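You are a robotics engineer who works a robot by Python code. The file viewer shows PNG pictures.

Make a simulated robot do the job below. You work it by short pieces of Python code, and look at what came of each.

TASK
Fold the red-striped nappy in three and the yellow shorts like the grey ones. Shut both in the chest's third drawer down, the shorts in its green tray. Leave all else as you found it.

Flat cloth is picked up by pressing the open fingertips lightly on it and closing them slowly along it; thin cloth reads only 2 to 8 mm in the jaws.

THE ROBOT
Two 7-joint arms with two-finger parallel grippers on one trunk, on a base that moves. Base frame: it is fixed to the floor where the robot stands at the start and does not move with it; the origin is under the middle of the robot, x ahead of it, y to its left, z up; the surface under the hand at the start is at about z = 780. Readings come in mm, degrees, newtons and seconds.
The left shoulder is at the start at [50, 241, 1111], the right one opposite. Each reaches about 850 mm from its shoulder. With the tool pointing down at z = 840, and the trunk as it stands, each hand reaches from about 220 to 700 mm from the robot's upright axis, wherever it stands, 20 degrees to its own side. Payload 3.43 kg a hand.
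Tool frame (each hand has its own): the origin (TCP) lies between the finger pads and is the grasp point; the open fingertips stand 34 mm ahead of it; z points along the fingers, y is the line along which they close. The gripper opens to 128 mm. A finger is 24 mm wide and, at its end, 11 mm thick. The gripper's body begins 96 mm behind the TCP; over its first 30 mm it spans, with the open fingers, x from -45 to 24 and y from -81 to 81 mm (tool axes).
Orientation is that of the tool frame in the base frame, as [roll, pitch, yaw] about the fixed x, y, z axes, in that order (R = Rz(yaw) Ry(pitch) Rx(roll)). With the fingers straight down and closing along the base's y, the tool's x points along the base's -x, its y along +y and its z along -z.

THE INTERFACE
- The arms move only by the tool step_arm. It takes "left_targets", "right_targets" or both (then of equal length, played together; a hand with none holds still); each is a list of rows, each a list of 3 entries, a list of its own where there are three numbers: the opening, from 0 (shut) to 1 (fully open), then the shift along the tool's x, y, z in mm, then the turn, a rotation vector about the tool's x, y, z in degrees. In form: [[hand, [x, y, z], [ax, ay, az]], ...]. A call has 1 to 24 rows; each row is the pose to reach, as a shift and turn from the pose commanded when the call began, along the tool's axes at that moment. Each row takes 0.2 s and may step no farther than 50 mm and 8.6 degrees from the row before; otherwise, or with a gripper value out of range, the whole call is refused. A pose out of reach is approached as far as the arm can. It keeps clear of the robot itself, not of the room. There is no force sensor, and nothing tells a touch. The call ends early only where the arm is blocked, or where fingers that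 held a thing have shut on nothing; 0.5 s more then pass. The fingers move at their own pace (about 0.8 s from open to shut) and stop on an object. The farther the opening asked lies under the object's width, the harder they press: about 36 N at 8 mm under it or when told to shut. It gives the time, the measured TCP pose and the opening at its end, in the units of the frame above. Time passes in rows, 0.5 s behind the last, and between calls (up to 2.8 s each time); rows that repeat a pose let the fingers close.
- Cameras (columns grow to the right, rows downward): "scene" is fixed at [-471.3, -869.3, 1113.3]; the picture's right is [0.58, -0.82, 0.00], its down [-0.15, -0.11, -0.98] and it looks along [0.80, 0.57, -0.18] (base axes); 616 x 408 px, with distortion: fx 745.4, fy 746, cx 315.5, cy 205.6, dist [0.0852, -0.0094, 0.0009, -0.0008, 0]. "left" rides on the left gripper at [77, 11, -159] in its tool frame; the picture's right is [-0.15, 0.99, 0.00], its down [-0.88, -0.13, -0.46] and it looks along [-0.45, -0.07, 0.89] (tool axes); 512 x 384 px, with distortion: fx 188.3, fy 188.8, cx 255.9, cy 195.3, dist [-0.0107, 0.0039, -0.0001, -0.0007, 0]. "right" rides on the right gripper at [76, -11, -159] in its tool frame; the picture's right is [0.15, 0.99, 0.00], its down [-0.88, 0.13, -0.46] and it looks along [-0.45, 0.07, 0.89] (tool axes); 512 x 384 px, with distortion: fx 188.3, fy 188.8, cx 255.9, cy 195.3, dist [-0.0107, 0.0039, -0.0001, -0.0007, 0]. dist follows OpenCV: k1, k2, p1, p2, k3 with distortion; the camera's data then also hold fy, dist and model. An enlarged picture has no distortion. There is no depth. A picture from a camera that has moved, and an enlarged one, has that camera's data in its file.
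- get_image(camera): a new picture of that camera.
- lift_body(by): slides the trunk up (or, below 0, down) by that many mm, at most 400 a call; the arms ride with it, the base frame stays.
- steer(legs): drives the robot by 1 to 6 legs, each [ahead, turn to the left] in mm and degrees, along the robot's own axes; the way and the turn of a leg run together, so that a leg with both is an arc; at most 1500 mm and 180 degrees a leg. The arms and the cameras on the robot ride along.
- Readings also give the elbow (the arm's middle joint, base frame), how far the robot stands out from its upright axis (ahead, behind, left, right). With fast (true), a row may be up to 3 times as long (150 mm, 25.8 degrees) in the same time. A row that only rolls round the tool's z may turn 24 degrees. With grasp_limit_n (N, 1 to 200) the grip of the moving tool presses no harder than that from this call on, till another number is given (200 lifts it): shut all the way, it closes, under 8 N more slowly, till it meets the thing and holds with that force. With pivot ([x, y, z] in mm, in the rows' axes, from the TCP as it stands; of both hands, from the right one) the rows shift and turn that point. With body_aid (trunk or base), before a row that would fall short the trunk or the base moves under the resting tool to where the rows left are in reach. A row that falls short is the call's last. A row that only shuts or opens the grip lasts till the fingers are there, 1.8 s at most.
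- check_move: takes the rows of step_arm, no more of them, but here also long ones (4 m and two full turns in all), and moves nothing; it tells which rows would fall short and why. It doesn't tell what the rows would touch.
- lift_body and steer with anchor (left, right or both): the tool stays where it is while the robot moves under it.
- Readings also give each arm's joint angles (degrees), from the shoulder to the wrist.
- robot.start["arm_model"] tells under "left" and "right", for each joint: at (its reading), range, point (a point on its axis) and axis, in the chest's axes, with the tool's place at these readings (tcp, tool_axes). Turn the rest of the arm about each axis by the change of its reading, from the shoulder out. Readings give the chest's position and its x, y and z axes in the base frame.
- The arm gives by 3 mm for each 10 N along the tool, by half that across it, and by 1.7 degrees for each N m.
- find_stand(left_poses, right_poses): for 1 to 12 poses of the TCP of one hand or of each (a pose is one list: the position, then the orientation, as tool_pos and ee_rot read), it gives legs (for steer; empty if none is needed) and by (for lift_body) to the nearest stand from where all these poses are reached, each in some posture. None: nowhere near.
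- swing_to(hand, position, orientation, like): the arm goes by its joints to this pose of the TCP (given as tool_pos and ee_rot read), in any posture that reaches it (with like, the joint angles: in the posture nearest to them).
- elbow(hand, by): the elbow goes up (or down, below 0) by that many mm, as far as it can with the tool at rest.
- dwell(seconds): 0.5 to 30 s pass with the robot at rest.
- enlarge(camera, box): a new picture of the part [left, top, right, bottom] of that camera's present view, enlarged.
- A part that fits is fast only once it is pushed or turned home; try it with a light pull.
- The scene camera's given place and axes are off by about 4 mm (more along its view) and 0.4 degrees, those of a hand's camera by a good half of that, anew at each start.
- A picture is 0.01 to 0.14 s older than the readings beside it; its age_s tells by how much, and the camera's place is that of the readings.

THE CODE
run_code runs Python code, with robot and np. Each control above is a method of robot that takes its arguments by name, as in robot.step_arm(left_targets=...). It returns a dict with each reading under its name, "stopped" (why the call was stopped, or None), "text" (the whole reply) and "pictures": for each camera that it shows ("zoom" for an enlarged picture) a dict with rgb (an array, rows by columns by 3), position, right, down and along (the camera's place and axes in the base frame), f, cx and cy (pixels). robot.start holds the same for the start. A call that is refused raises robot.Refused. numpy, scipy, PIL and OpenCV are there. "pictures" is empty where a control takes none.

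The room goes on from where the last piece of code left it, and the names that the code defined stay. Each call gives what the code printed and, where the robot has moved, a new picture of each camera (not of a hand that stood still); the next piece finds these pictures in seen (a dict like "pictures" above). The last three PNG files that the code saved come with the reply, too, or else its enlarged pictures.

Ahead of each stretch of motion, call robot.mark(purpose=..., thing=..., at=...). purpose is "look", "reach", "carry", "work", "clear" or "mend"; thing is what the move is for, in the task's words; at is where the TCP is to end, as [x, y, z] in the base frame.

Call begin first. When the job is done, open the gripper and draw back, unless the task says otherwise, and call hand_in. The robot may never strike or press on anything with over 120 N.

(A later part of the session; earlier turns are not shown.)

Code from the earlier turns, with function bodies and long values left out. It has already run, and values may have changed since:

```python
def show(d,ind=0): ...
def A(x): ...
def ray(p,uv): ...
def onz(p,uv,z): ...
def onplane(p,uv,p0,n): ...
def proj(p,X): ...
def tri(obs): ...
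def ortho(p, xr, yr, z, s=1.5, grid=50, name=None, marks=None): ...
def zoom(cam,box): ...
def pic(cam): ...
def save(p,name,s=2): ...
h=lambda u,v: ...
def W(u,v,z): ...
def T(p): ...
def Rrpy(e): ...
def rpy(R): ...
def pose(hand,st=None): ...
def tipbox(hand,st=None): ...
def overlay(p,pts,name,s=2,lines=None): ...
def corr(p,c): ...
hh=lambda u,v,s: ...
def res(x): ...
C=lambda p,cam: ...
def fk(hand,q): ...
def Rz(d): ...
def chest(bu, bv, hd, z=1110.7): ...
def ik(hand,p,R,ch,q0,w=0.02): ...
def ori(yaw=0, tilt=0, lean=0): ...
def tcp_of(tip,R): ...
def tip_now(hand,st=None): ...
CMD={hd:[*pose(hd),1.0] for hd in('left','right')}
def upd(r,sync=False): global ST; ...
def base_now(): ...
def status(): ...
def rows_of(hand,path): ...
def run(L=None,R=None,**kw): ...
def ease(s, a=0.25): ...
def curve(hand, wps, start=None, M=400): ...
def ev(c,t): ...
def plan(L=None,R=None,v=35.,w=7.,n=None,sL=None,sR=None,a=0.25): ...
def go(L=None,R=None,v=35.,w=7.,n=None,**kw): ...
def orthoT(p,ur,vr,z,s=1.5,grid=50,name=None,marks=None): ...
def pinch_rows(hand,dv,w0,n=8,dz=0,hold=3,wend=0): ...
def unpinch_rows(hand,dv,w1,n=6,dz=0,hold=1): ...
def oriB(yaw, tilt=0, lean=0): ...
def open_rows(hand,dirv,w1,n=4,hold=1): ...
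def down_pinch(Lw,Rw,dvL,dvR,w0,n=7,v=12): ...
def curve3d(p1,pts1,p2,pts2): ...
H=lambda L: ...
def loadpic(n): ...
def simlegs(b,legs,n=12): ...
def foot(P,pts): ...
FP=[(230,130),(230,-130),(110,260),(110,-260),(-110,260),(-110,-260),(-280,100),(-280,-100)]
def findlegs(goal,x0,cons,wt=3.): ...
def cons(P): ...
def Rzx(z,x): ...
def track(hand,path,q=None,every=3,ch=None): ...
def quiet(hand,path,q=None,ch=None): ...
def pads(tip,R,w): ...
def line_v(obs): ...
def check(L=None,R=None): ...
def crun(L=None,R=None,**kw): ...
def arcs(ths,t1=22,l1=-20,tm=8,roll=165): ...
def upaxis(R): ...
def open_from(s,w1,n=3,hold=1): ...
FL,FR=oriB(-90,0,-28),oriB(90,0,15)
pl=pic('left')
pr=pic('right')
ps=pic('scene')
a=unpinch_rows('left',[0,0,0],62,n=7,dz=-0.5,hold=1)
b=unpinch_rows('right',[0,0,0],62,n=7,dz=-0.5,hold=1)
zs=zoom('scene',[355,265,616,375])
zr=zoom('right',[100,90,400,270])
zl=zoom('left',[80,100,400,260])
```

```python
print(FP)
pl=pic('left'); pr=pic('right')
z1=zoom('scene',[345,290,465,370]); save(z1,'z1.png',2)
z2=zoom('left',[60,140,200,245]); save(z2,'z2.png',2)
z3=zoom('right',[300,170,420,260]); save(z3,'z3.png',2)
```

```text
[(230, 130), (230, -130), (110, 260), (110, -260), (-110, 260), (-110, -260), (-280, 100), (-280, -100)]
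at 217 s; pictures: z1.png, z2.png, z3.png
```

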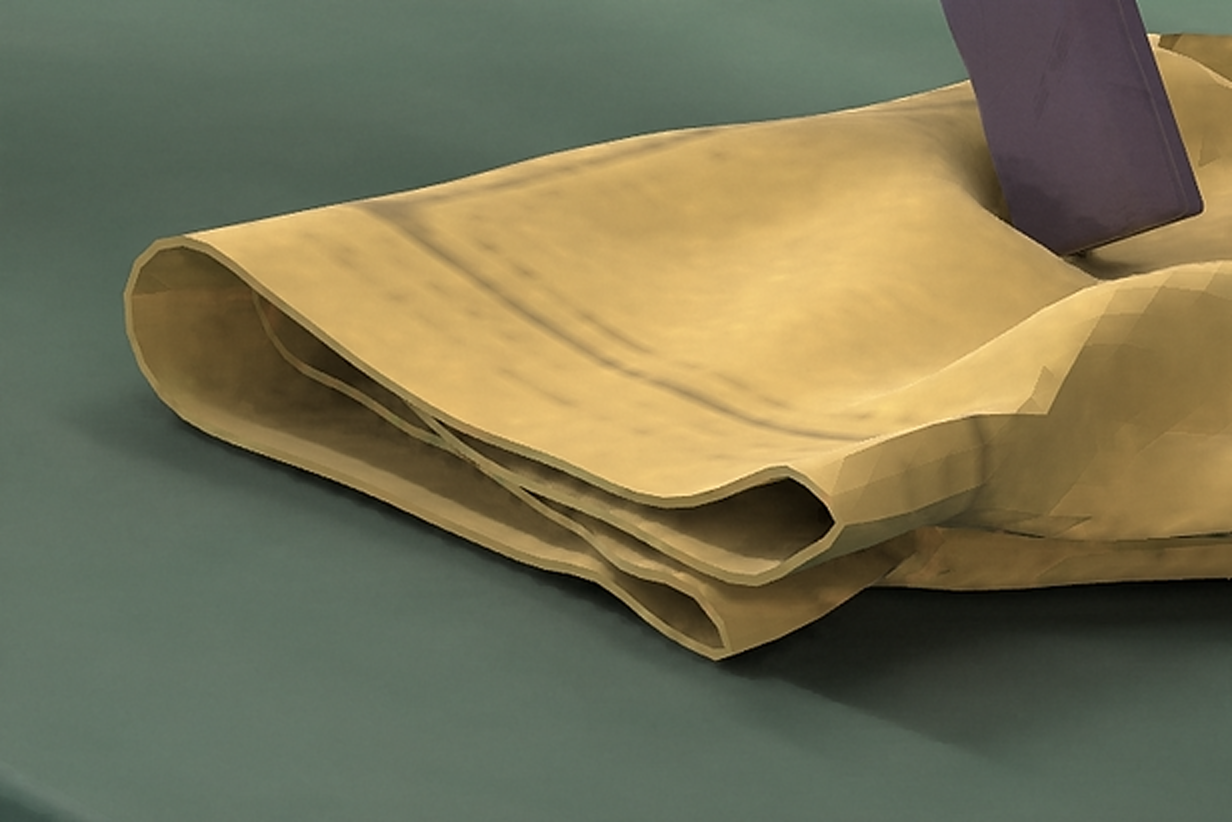

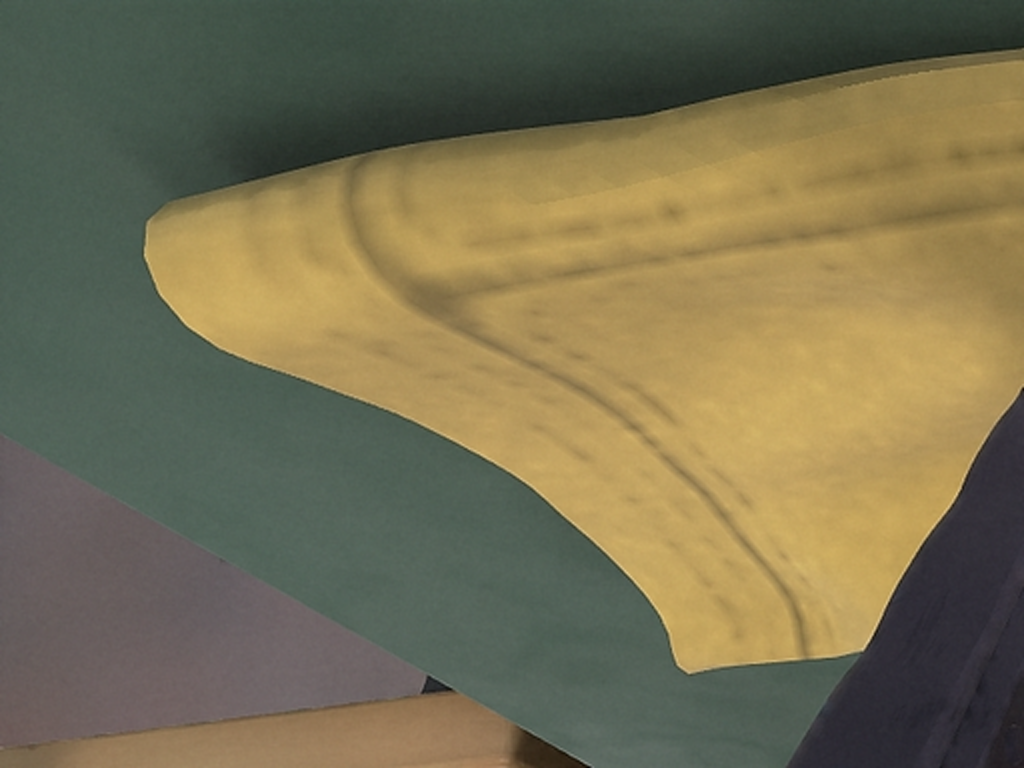

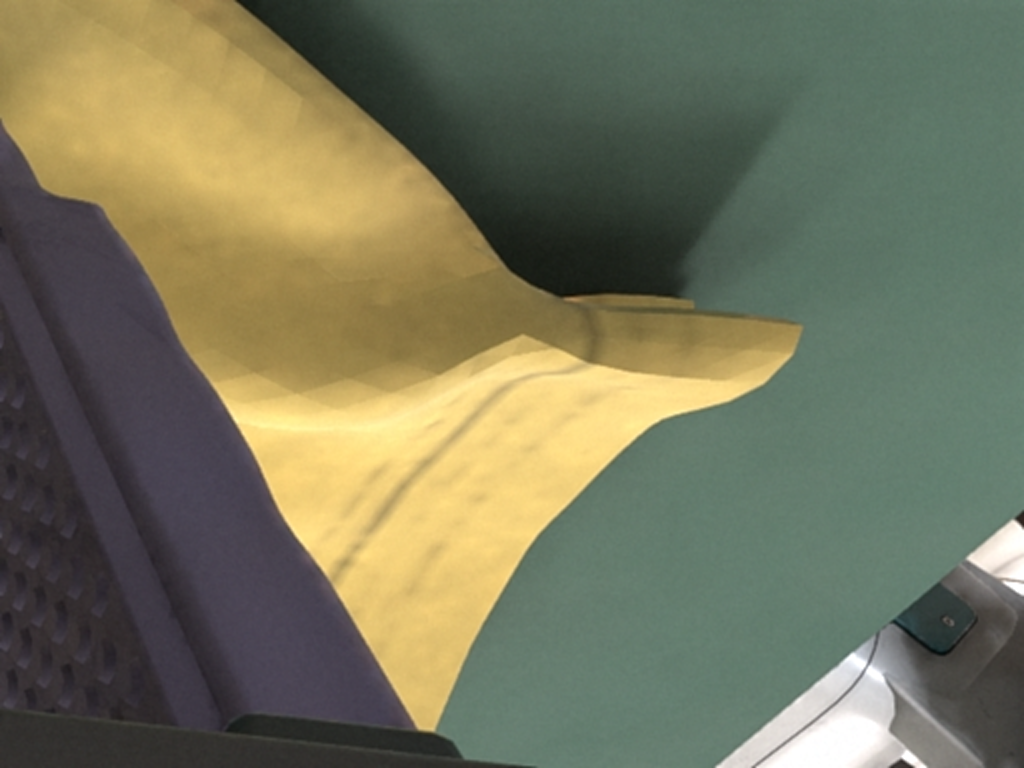

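```python
c1=C(z1,'scene'); c2=C(z2,'left'); c3=C(z3,'right')
print('bottom edge on z=781',T(onz(c1,H([(200,430),(300,470),(400,508),(500,550),(590,578),(660,625),(718,658)]),781)).round(1))
top1=H([(128,300),(150,250),(185,238),(240,270),(320,335),(400,393),(500,445),(600,483),(680,500),(740,483),(785,468),(835,520)])
top2=H([(160,210),(145,250),(160,295),(215,345),(300,378),(400,413),(500,470),(580,540),(640,592),(668,635),(690,672)])
top3=H([(800,328),(795,355),(765,385),(720,403),(660,420),(600,468),(540,530),(490,615),(440,720)])
print(curve3d(c1,top1[2:-1],c2,top2))
print(curve3d(c1,top1[4:],c3,top3))
X,e=tri([(c1,h(835,520)),(c3,h(800,326))]); print(T(X),e)
X,e=tri([(c1,h(718,658)),(c3,h(692,302))]); print(T(X),e)
```

```text
bottom edge on z=781 [[ 407.7 -286.2  781. ]
 [ 408.6 -303.9  781. ]
 [ 410.  -320.6  781. ]
 [ 410.4 -337.8  781. ]
 [ 412.8 -350.6  781. ]
 [ 409.4 -366.   781. ]
 [ 407.9 -377.2  781. ]]
[[ 404.9 -286.3  806.1    0. ]
 [ 405.5 -296.   804.6    0. ]
 [ 406.1 -310.   800.3    0.1]
 [ 406.4 -324.1  797.1    0.1]
 [ 406.4 -341.9  796.     0.1]
 [ 405.7 -359.4  796.9    0. ]
 [ 406.9 -371.5  798.3    0. ]
 [ 408.5 -379.2  802.2    0. ]
 [ 409.2 -385.6  805.8    0. ]]
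[[ 405.1 -311.3  800.8    0.1]
 [ 405.7 -325.1  797.6    0. ]
 [ 407.1 -341.   795.6    0.1]
 [ 407.6 -357.5  795.9    0. ]
 [ 408.  -370.2  797.6    0. ]
 [ 411.  -376.7  801.     0. ]
 [ 412.6 -382.1  804.     0. ]
 [ 404.8 -398.1  804.5    0. ]]
[ 404.57678101 -399.4559168   803.72144116] [1.4 1.4]
[ 401.07368169 -385.11998055  784.18873185] [1.1 1.1]
at 217 s; pictures: none, as the robot has not moved
```

```python
def edge_state(uF,v,w,zF,dlt,yaw=90,th=10.):
    t=np.degrees(np.arcsin(dlt/(w+th))); c=A([np.cos(np.radians(t)),0,np.sin(np.radians(t))])
    return A([uF,v,zF])-c*w/2, oriB(yaw,t,0)
uF,vG,zF,dl=436.,-338.,786.1-1.5,6.2
tp,Rg=edge_state(uF,vG,42,zF,dl); print(tp)
Lw=[((558,-316,825),FL,62),((535,-230,862),FL,62),((520,-140,870),FL,62)]
Rw=[((556,-400,822),FR,60),((480,-365,842),oriB(90,4,6),48),(tp+[0,0,32],Rg,42)]
a,b=plan(L=Lw,R=Rw,v=30)
sv={k:list(x) for k,x in CMD.items()}
CMD['right']=list(b[-1]); _,b2=plan(R=[(tp,Rg,42)],v=10); CMD.update(sv)
a=a+[a[-1]]*len(b2); b=b+b2
print(len(a))
robot.mark(purpose='reach',thing='yellow shorts',at=list(b[-1][0]))
r=crun(a,b); status()
z1=zoom('scene',[345,270,495,370]); save(z1,'z1.png',2)
z3=zoom('right',[176,120,336,240]); save(z3,'z3.png',2)
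```

```text
[ 415.14980205 -338.          782.09615385]
16
every row is in reach
t 220.3 stopped None base [  10.3 -138.8   -2.1] chest z 1110.4
left tip [ 519.5 -139.9  870.4] err [-0.6  0.1  0.4] 0.2 w 61.6 q [64, 23, -51, 88, 79, -92, -33] elb [337. 196. 992.]
right tip [ 415.  -338.1  783.9] err [-0.2 -0.2  1.8] 0.1 w 43.9 q [84, 48, -95, 119, 76, -81, -20] elb [ 258. -610. 1086.]
at 220 s; pictures: scene, right, left, z1.png, z3.png
```

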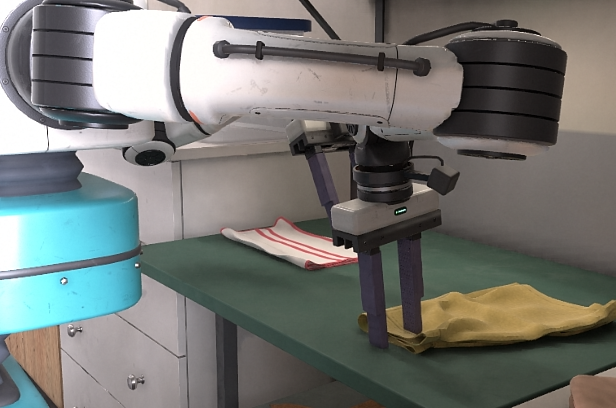

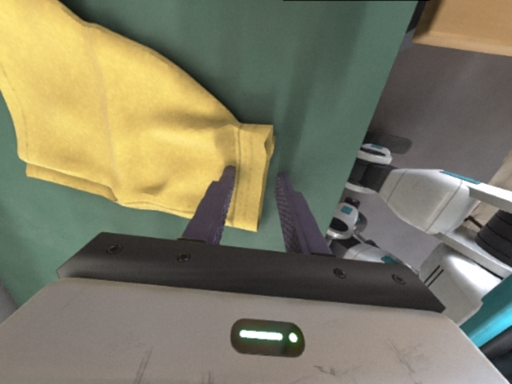

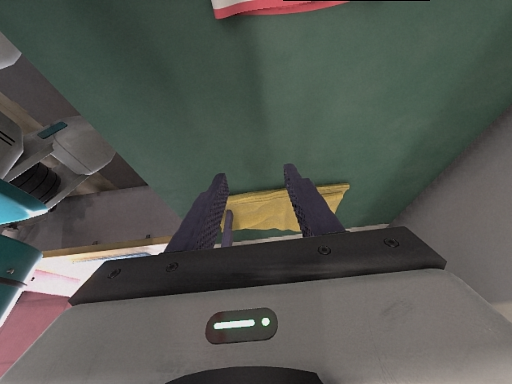

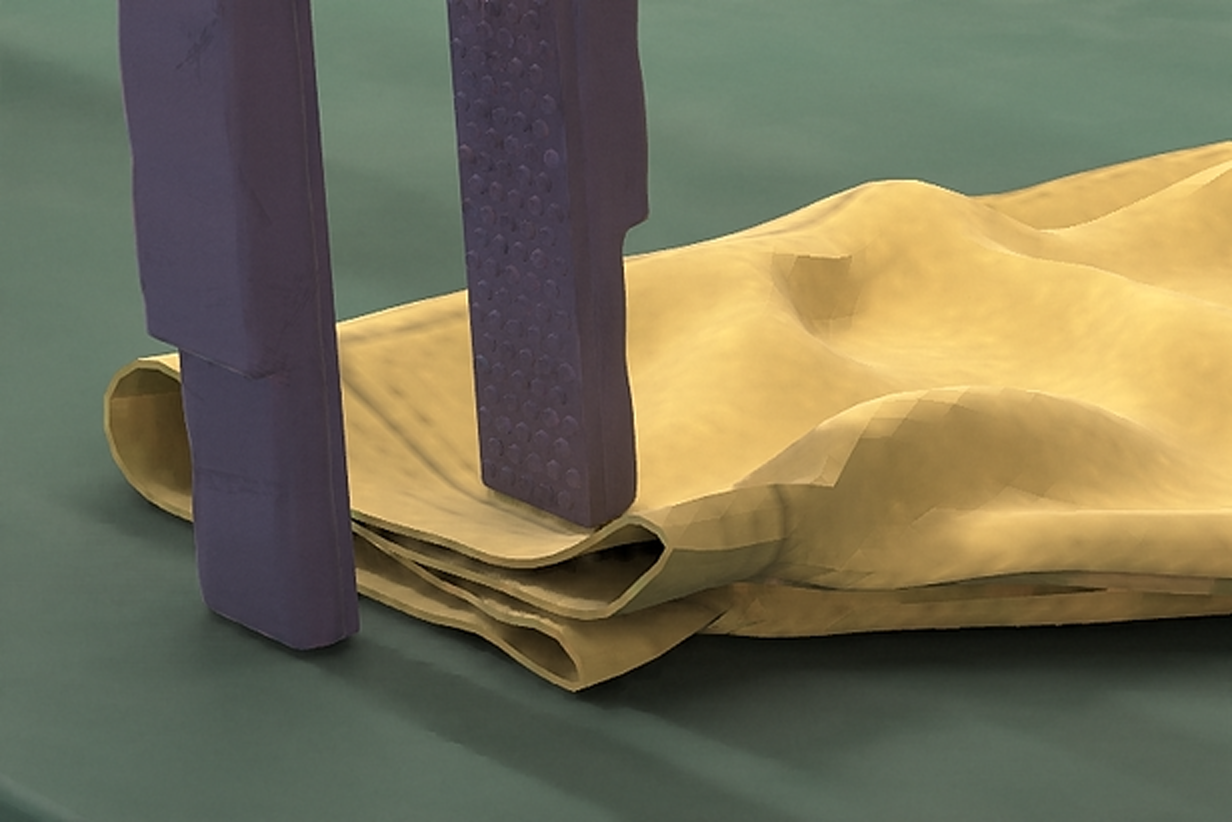

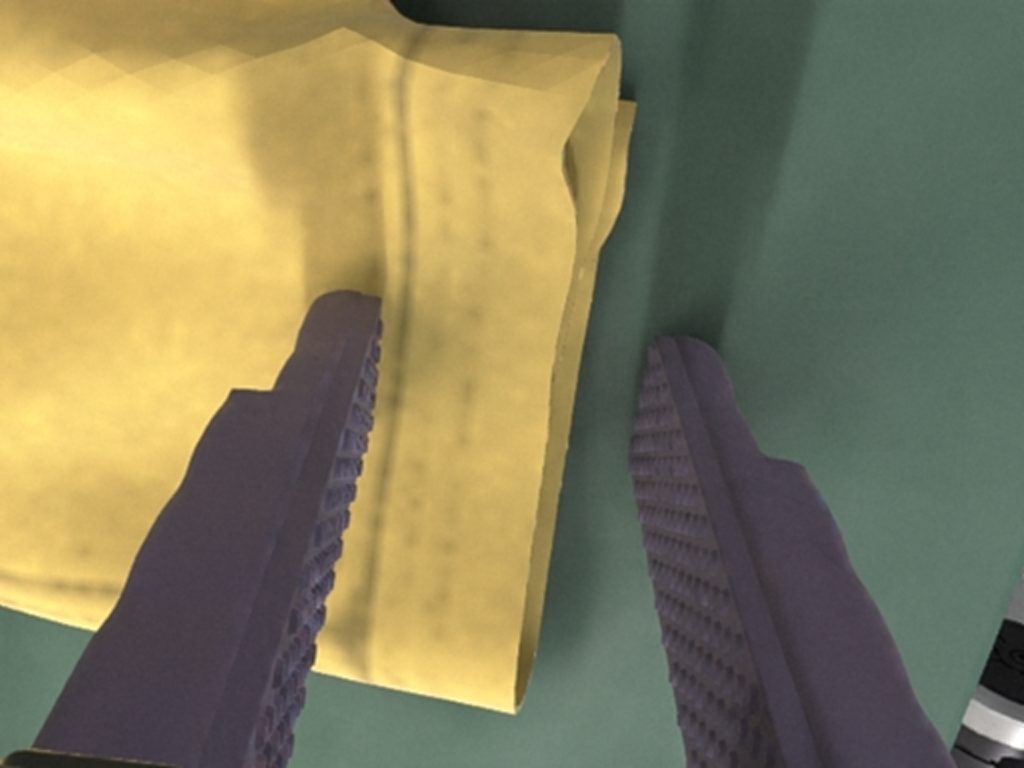

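```python
ws=[38,34,30,26,22,18,14,10,5,0,0,0,0]
rows=[]; prev=42
for w in ws:
    wa=max(prev,8)
    tp,Rg=edge_state(uF,vG,wa,zF+0.2,6.6)
    rows.append((tcp_of(tp,Rg),Rg,w/128)); prev=w
robot.mark(purpose='reach',thing='yellow shorts',at=list(rows[-1][0]))
r=crun(None,rows); status()
z1=zoom('scene',[345,270,495,370]); save(z1,'z1.png',2)
z3=zoom('right',[176,120,336,240]); save(z3,'z3.png',2)
```

```text
every row is in reach
t 223.0 stopped None base [  10.3 -138.8   -2.1] chest z 1110.3
left tip [ 519.2 -140.   870.4] err [-0.9  0.   0.4] 0.2 w 61.6 q [63, 23, -51, 88, 79, -92, -33] elb [337. 196. 992.]
right tip [ 429.5 -337.6  786. ] err [-2.5  0.4  2.7] 0.5 w 10.9 q [82, 52, -97, 129, 57, -78, -10] elb [ 244. -622. 1079.]
at 223 s; pictures: scene, right, z1.png, z3.png
```

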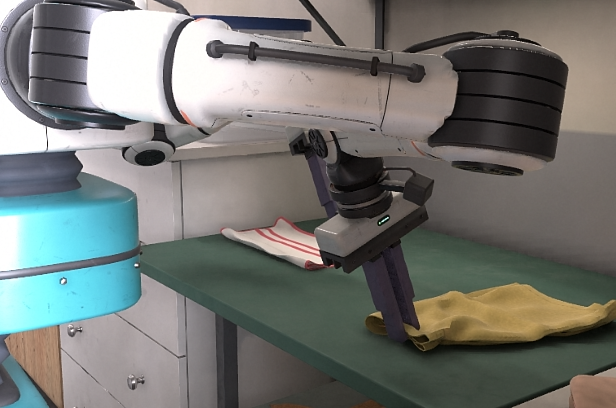

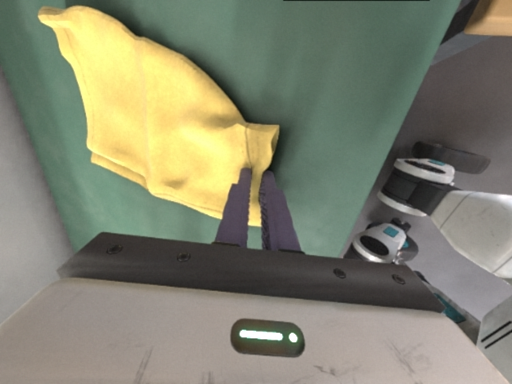

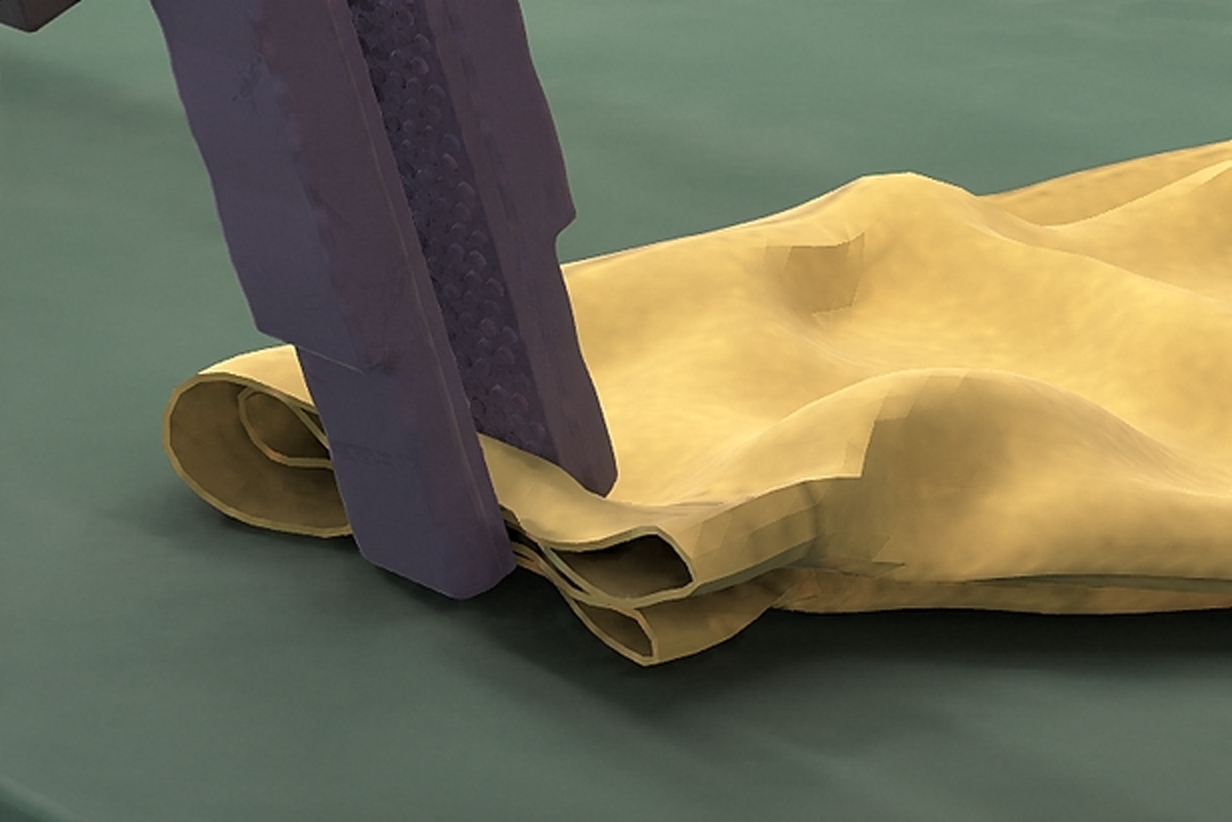

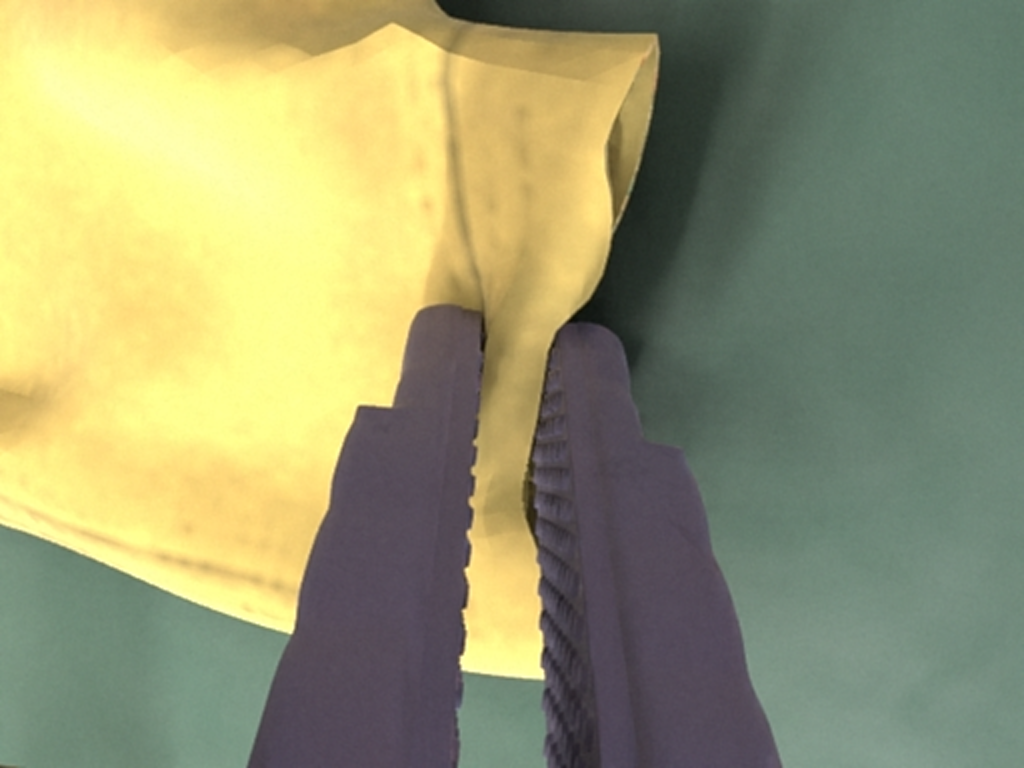

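```python
robot.mark(purpose='work',thing='yellow shorts',at=list(tcp_of((434,-338,830),oriB(90,24,0))))
_,b=plan(R=[((434,-338,830),oriB(90,24,0),0)],v=10)
r=crun(None,b); status()
z1=zoom('scene',[345,250,525,370]); save(z1,'z1.png',2)
z3=zoom('right',[176,120,336,240]); save(z3,'z3.png',2)
```

```text
every row is in reach
t 224.7 stopped None base [  10.3 -138.8   -2.1] chest z 1110.2
left tip [ 519.7 -140.   870.1] err [-0.4 -0.   0.1] 0.2 w 61.6 q [64, 23, -51, 88, 79, -92, -33] elb [337. 196. 992.]
right tip [ 433.3 -338.2  830.2] err [-0.6 -0.2  0.2] 0.2 w 10.9 q [86, 53, -93, 133, 60, -82, -10] elb [ 241. -627. 1095.]
at 225 s; pictures: scene, right, z1.png, z3.png
```

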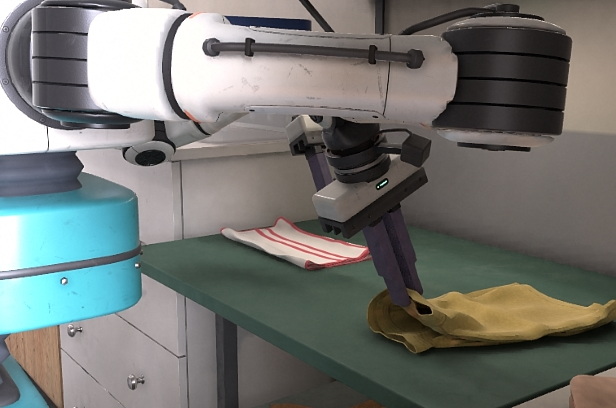

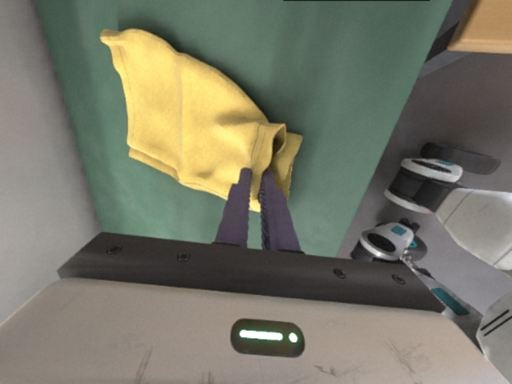

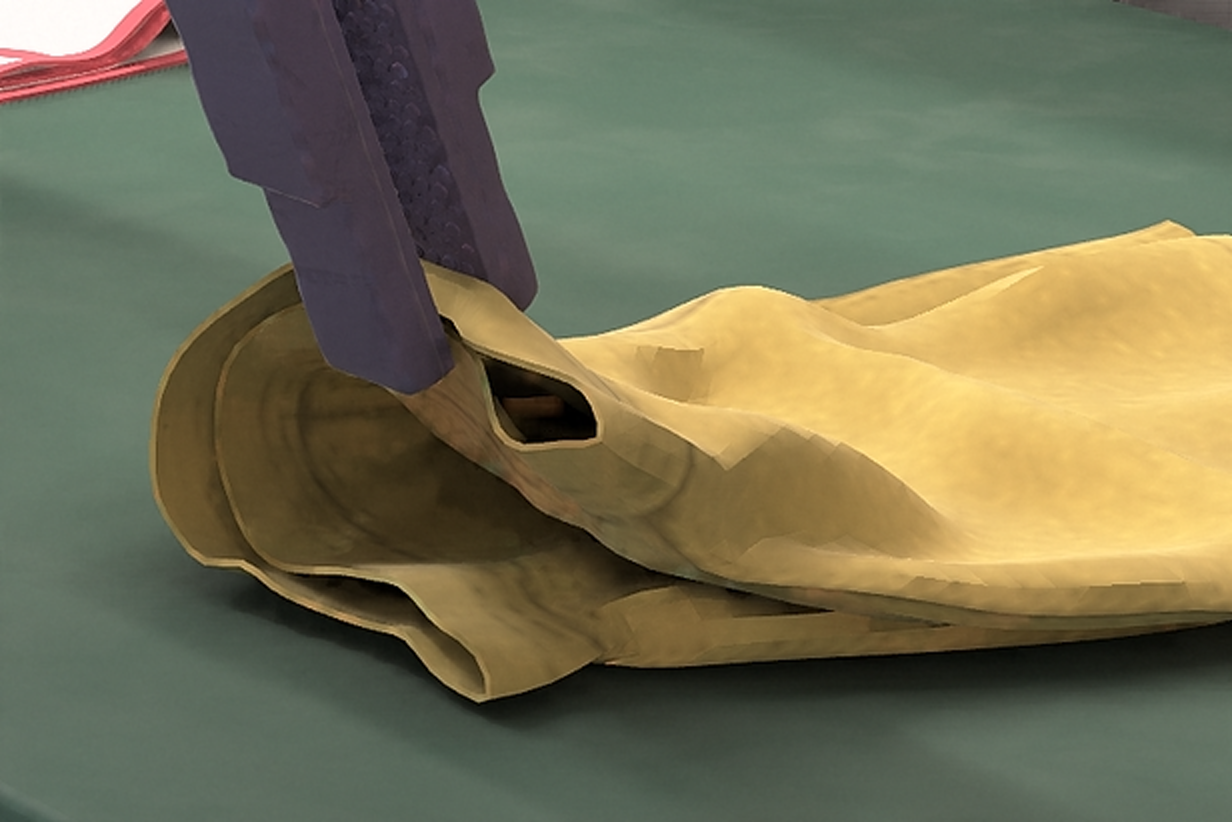

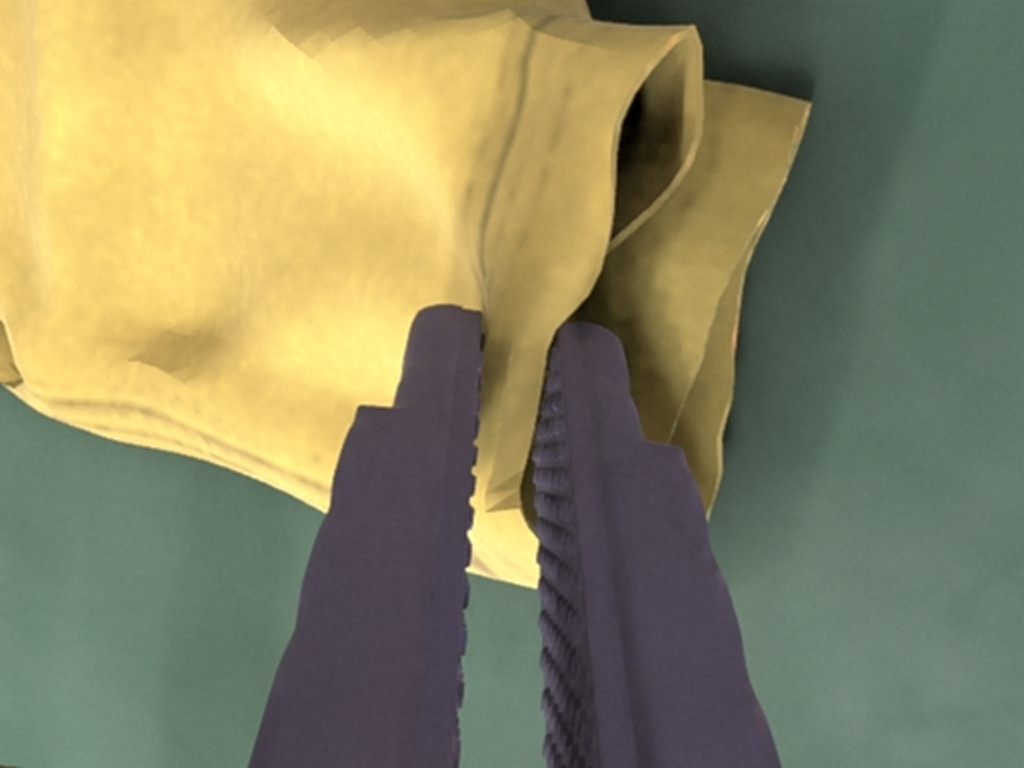

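```python
c1=C(z1,'scene'); c3=C(z3,'right')
for nm,a,b in [('bottom corner',(482,700),(812,103)),('top corner',(600,438),(700,35))]:
    X,e=tri([(c1,h(*a)),(c3,h(*b))]); print(nm,T(X).round(1),e)
print(curve3d(c1,H([(300,597),(350,620),(400,636),(440,670)]),c3,H([(812,103),(790,170),(762,230),(742,290),(735,380),(722,440),(720,490)])))
pr=pic('right'); orthoT(C(pr,'right'),(350,750),(-520,-220),790,s=2.5,grid=50,name='o.png')
```

```text
bottom corner [ 400.3 -386.4  788. ] [0.8 0.8]
top corner [ 411.3 -399.2  834.9] [0.5 0.5]
[[ 402.2 -337.6  790.8    0. ]
 [ 404.4 -348.2  789.4    0. ]
 [ 404.2 -360.9  790.5    0. ]
 [ 402.  -373.2  788.7    0. ]]
at 225 s; pictures: o.png
```

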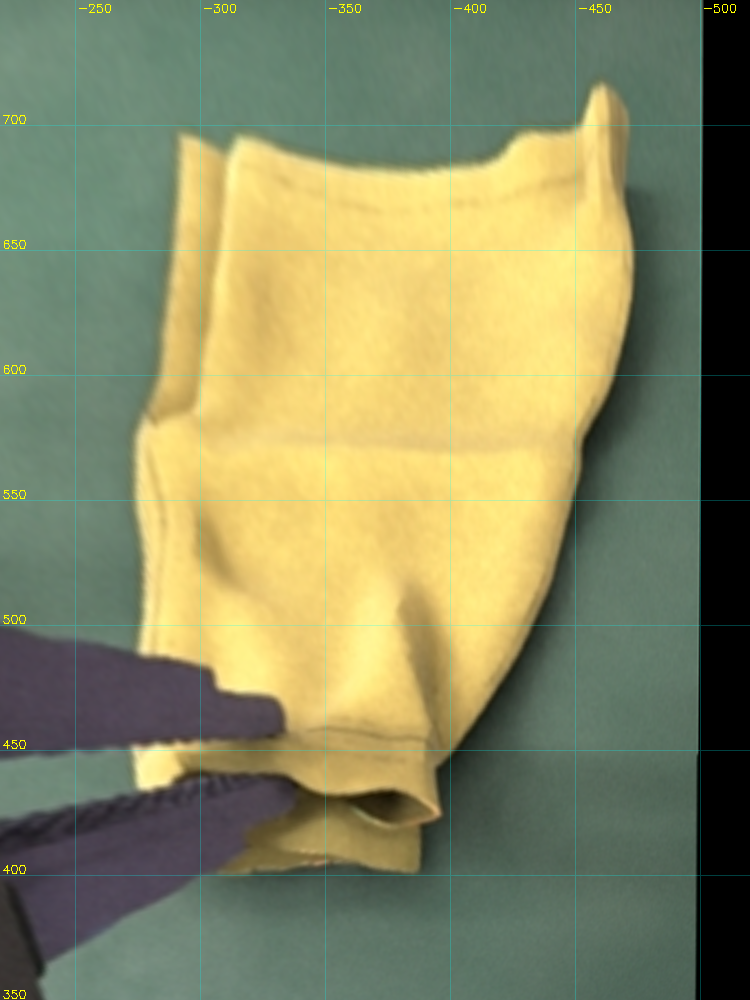

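```python
robot.mark(purpose='mend',thing='yellow shorts',at=list(tcp_of((428,-338,783),oriB(90,4,0))))
uF=463.
tp,Rg=edge_state(uF,vG,72,786.1-1.8,5.7); print(tp)
_,b=plan(R=[((423,-338,795),oriB(90,15,0),0)],v=14)
sv={k:list(x) for k,x in CMD.items()}
CMD['right']=list(b[-1])
R8=oriB(90,10,0)
b+=[(tcp_of((423,-338,796),oriB(90,12,0)),oriB(90,12,0),25/128),(tcp_of((424,-338,799),R8),R8,45/128),(tcp_of((426,-338,805),oriB(90,7,0)),oriB(90,7,0),72/128),(tcp_of((427,-338,808),Rg),Rg,72/128),(tcp_of((427,-338,807),Rg),Rg,72/128)]
CMD['right']=list(b[-1]); _,b2=plan(R=[(tp,Rg,72)],v=8); CMD.update(sv)
r=crun(None,b+b2); status()
z1=zoom('scene',[345,270,495,370]); save(z1,'z1.png',2)
z3=zoom('right',[156,105,356,255]); save(z3,'z3.png',2)
```

```text
[ 427.08708033 -338.          781.79756098]
every row is in reach
t 228.0 stopped None base [  10.3 -138.8   -2.1] chest z 1114.6
left tip [ 519.5 -140.   870.3] err [-0.6  0.   0.3] 0.2 w 61.6 q [63, 23, -51, 88, 78, -91, -34] elb [337. 196. 994.]
right tip [ 427.  -338.3  783.4] err [-0.2 -0.1  1.6] 0.3 w 71.5 q [83, 46, -93, 114, 78, -83, -24] elb [ 267. -601. 1085.]
at 228 s; pictures: scene, right, z1.png, z3.png
```

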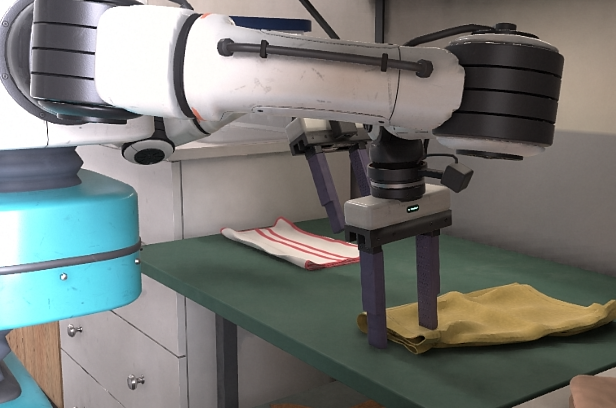

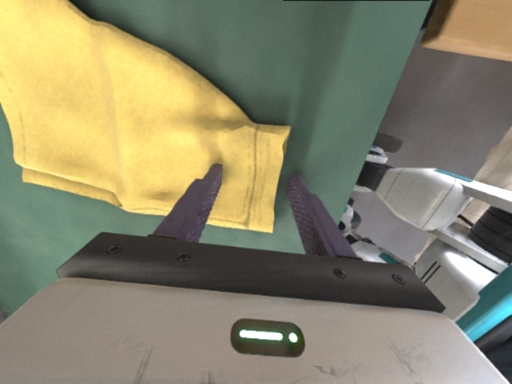

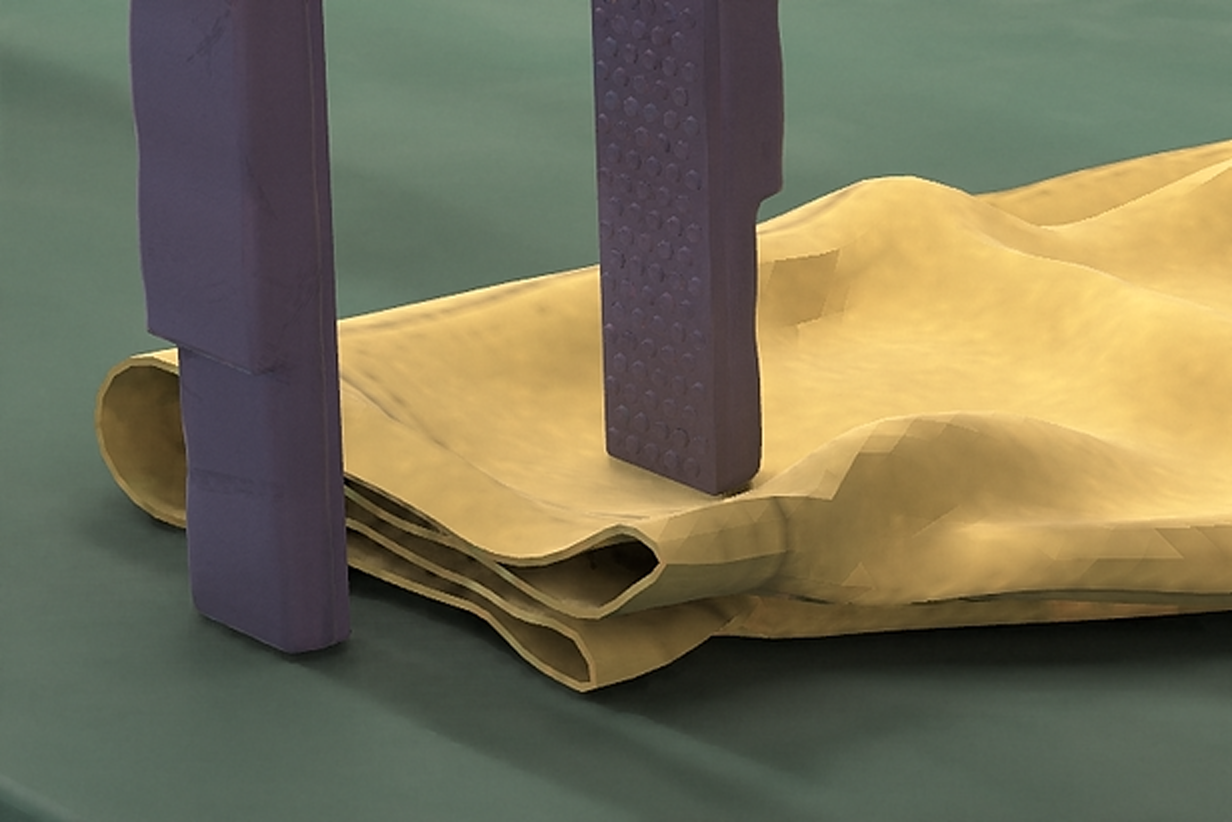

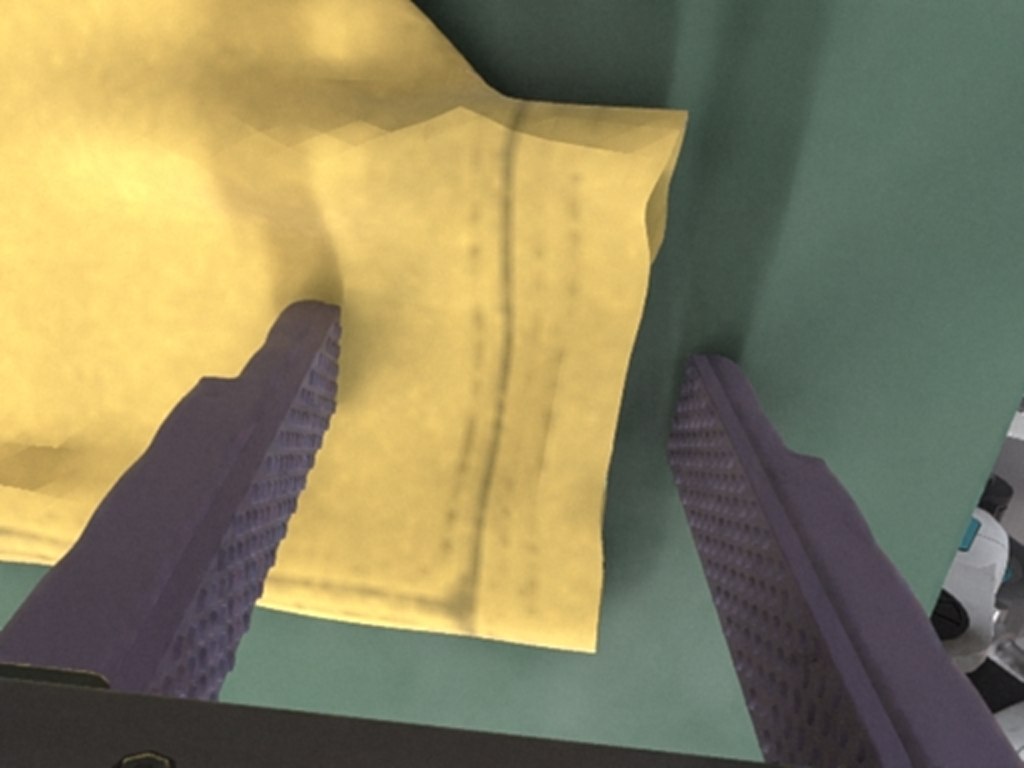

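```python
robot.mark(purpose='reach',thing='yellow shorts',at=list(tcp_of((457,-338,783),oriB(90,10,0))))
rows=[]; prev=72
for w in [72,67,62,57,52,47,42,37,37]:
    tp,Rg=edge_state(uF,vG,prev,783.0,3.8)
    rows.append((tcp_of(tp,Rg),Rg,w/128)); prev=w
r=crun(None,rows); status()
z1=zoom('scene',[345,270,495,370]); save(z1,'z1.png',2)
z3=zoom('right',[156,105,356,255]); save(z3,'z3.png',2)
```

```text
every row is in reach
t 230.4 stopped None base [  10.3 -138.8   -2.1] chest z 1114.5
left tip [ 519.5 -140.   870.2] err [-0.6  0.   0.2] 0.2 w 61.6 q [63, 23, -51, 88, 78, -91, -34] elb [337. 196. 994.]
right tip [ 443.7 -337.9  782.9] err [-0.8  0.1  1.4] 0.2 w 36.1 q [83, 45, -93, 110, 78, -82, -26] elb [ 272. -596. 1084.]
at 230 s; pictures: scene, right, z1.png, z3.png
```

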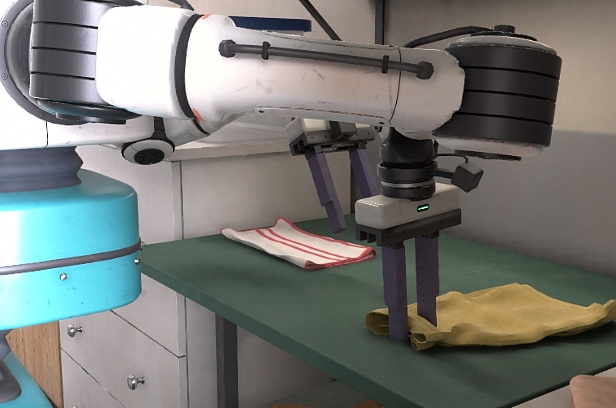

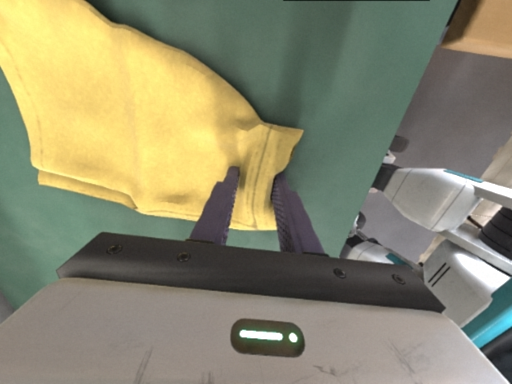

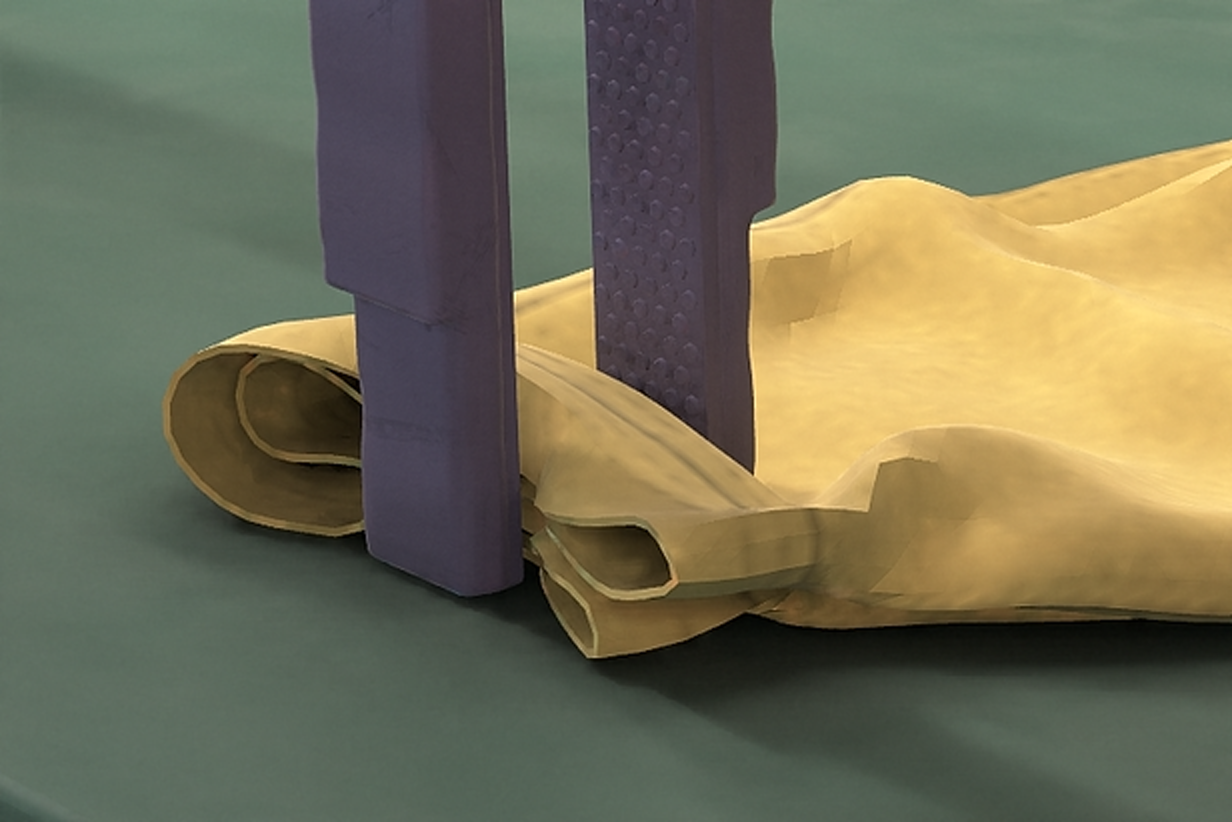

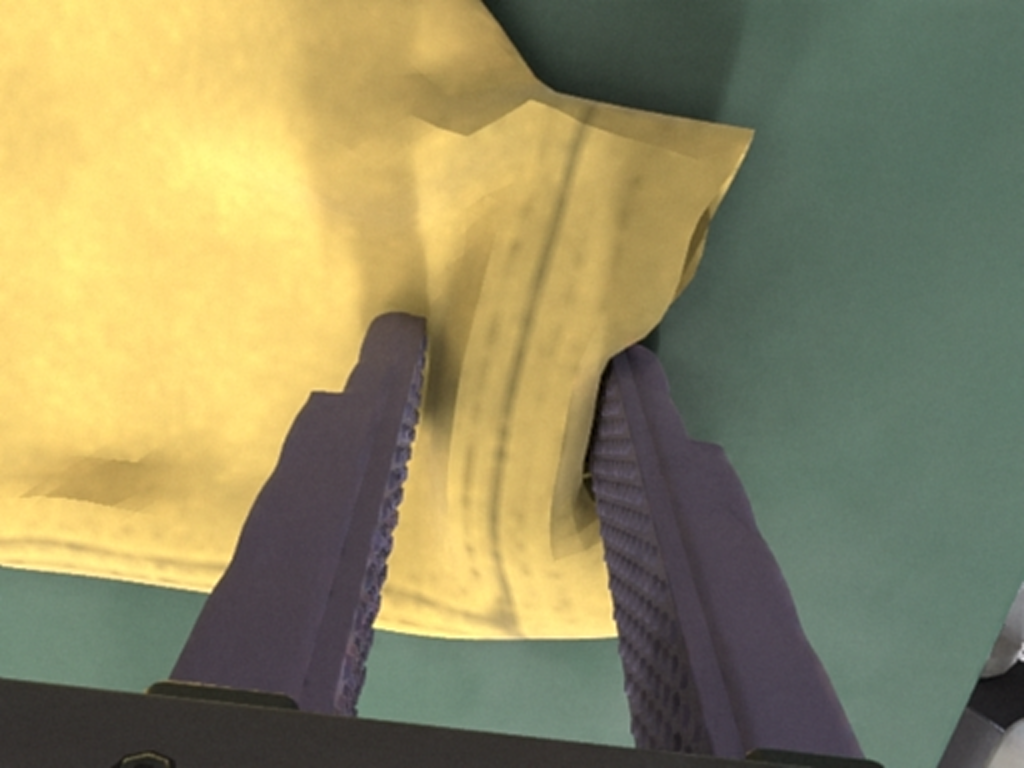

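```python
rows=[]; prev=37
for w in [32,27,22,17,12,5,0,0,0]:
    tp,Rg=edge_state(uF,vG,max(prev,12),783.2,3.8)
    rows.append((tcp_of(tp,Rg),Rg,w/128)); prev=w
r=crun(None,rows); status()
z0=zoom('scene',[345,270,495,370]); save(z0,'z0.png',2)
robot.mark(purpose='work',thing='yellow shorts',at=list(tcp_of((455,-338,825),oriB(90,12,0))))
_,b=plan(R=[((455,-338,825),oriB(90,12,0),0)],v=10)
r=crun(None,b); status()
z1=zoom('scene',[345,250,525,370]); save(z1,'z1.png',2)
z3=zoom('right',[156,105,356,255]); save(z3,'z3.png',2)
```

```text
every row is in reach
t 233.2 stopped None base [  10.3 -138.8   -2.1] chest z 1114.5
left tip [ 519.5 -140.   870.2] err [-0.6  0.   0.2] 0.2 w 61.6 q [63, 23, -51, 88, 78, -91, -34] elb [337. 196. 994.]
right tip [ 455.8 -337.8  783.5] err [-1.4  0.2  1.3] 0.1 w 11.2 q [82, 46, -93, 113, 72, -80, -23] elb [ 268. -601. 1083.]
every row is in reach
t 234.8 stopped None base [  10.3 -138.8   -2.1] chest z 1110.3
left tip [ 519.8 -140.1  870.1] err [-0.3 -0.1  0.1] 0.2 w 61.6 q [64, 23, -51, 88, 79, -92, -33] elb [337. 196. 992.]
right tip [ 454.7 -338.1  824.7] err [-0.2 -0.1 -0.3] 0.1 w 10.9 q [88, 47, -92, 117, 76, -83, -22] elb [ 264. -606. 1103.]
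at 235 s; pictures: scene, right, z0.png, z1.png, z3.png
```

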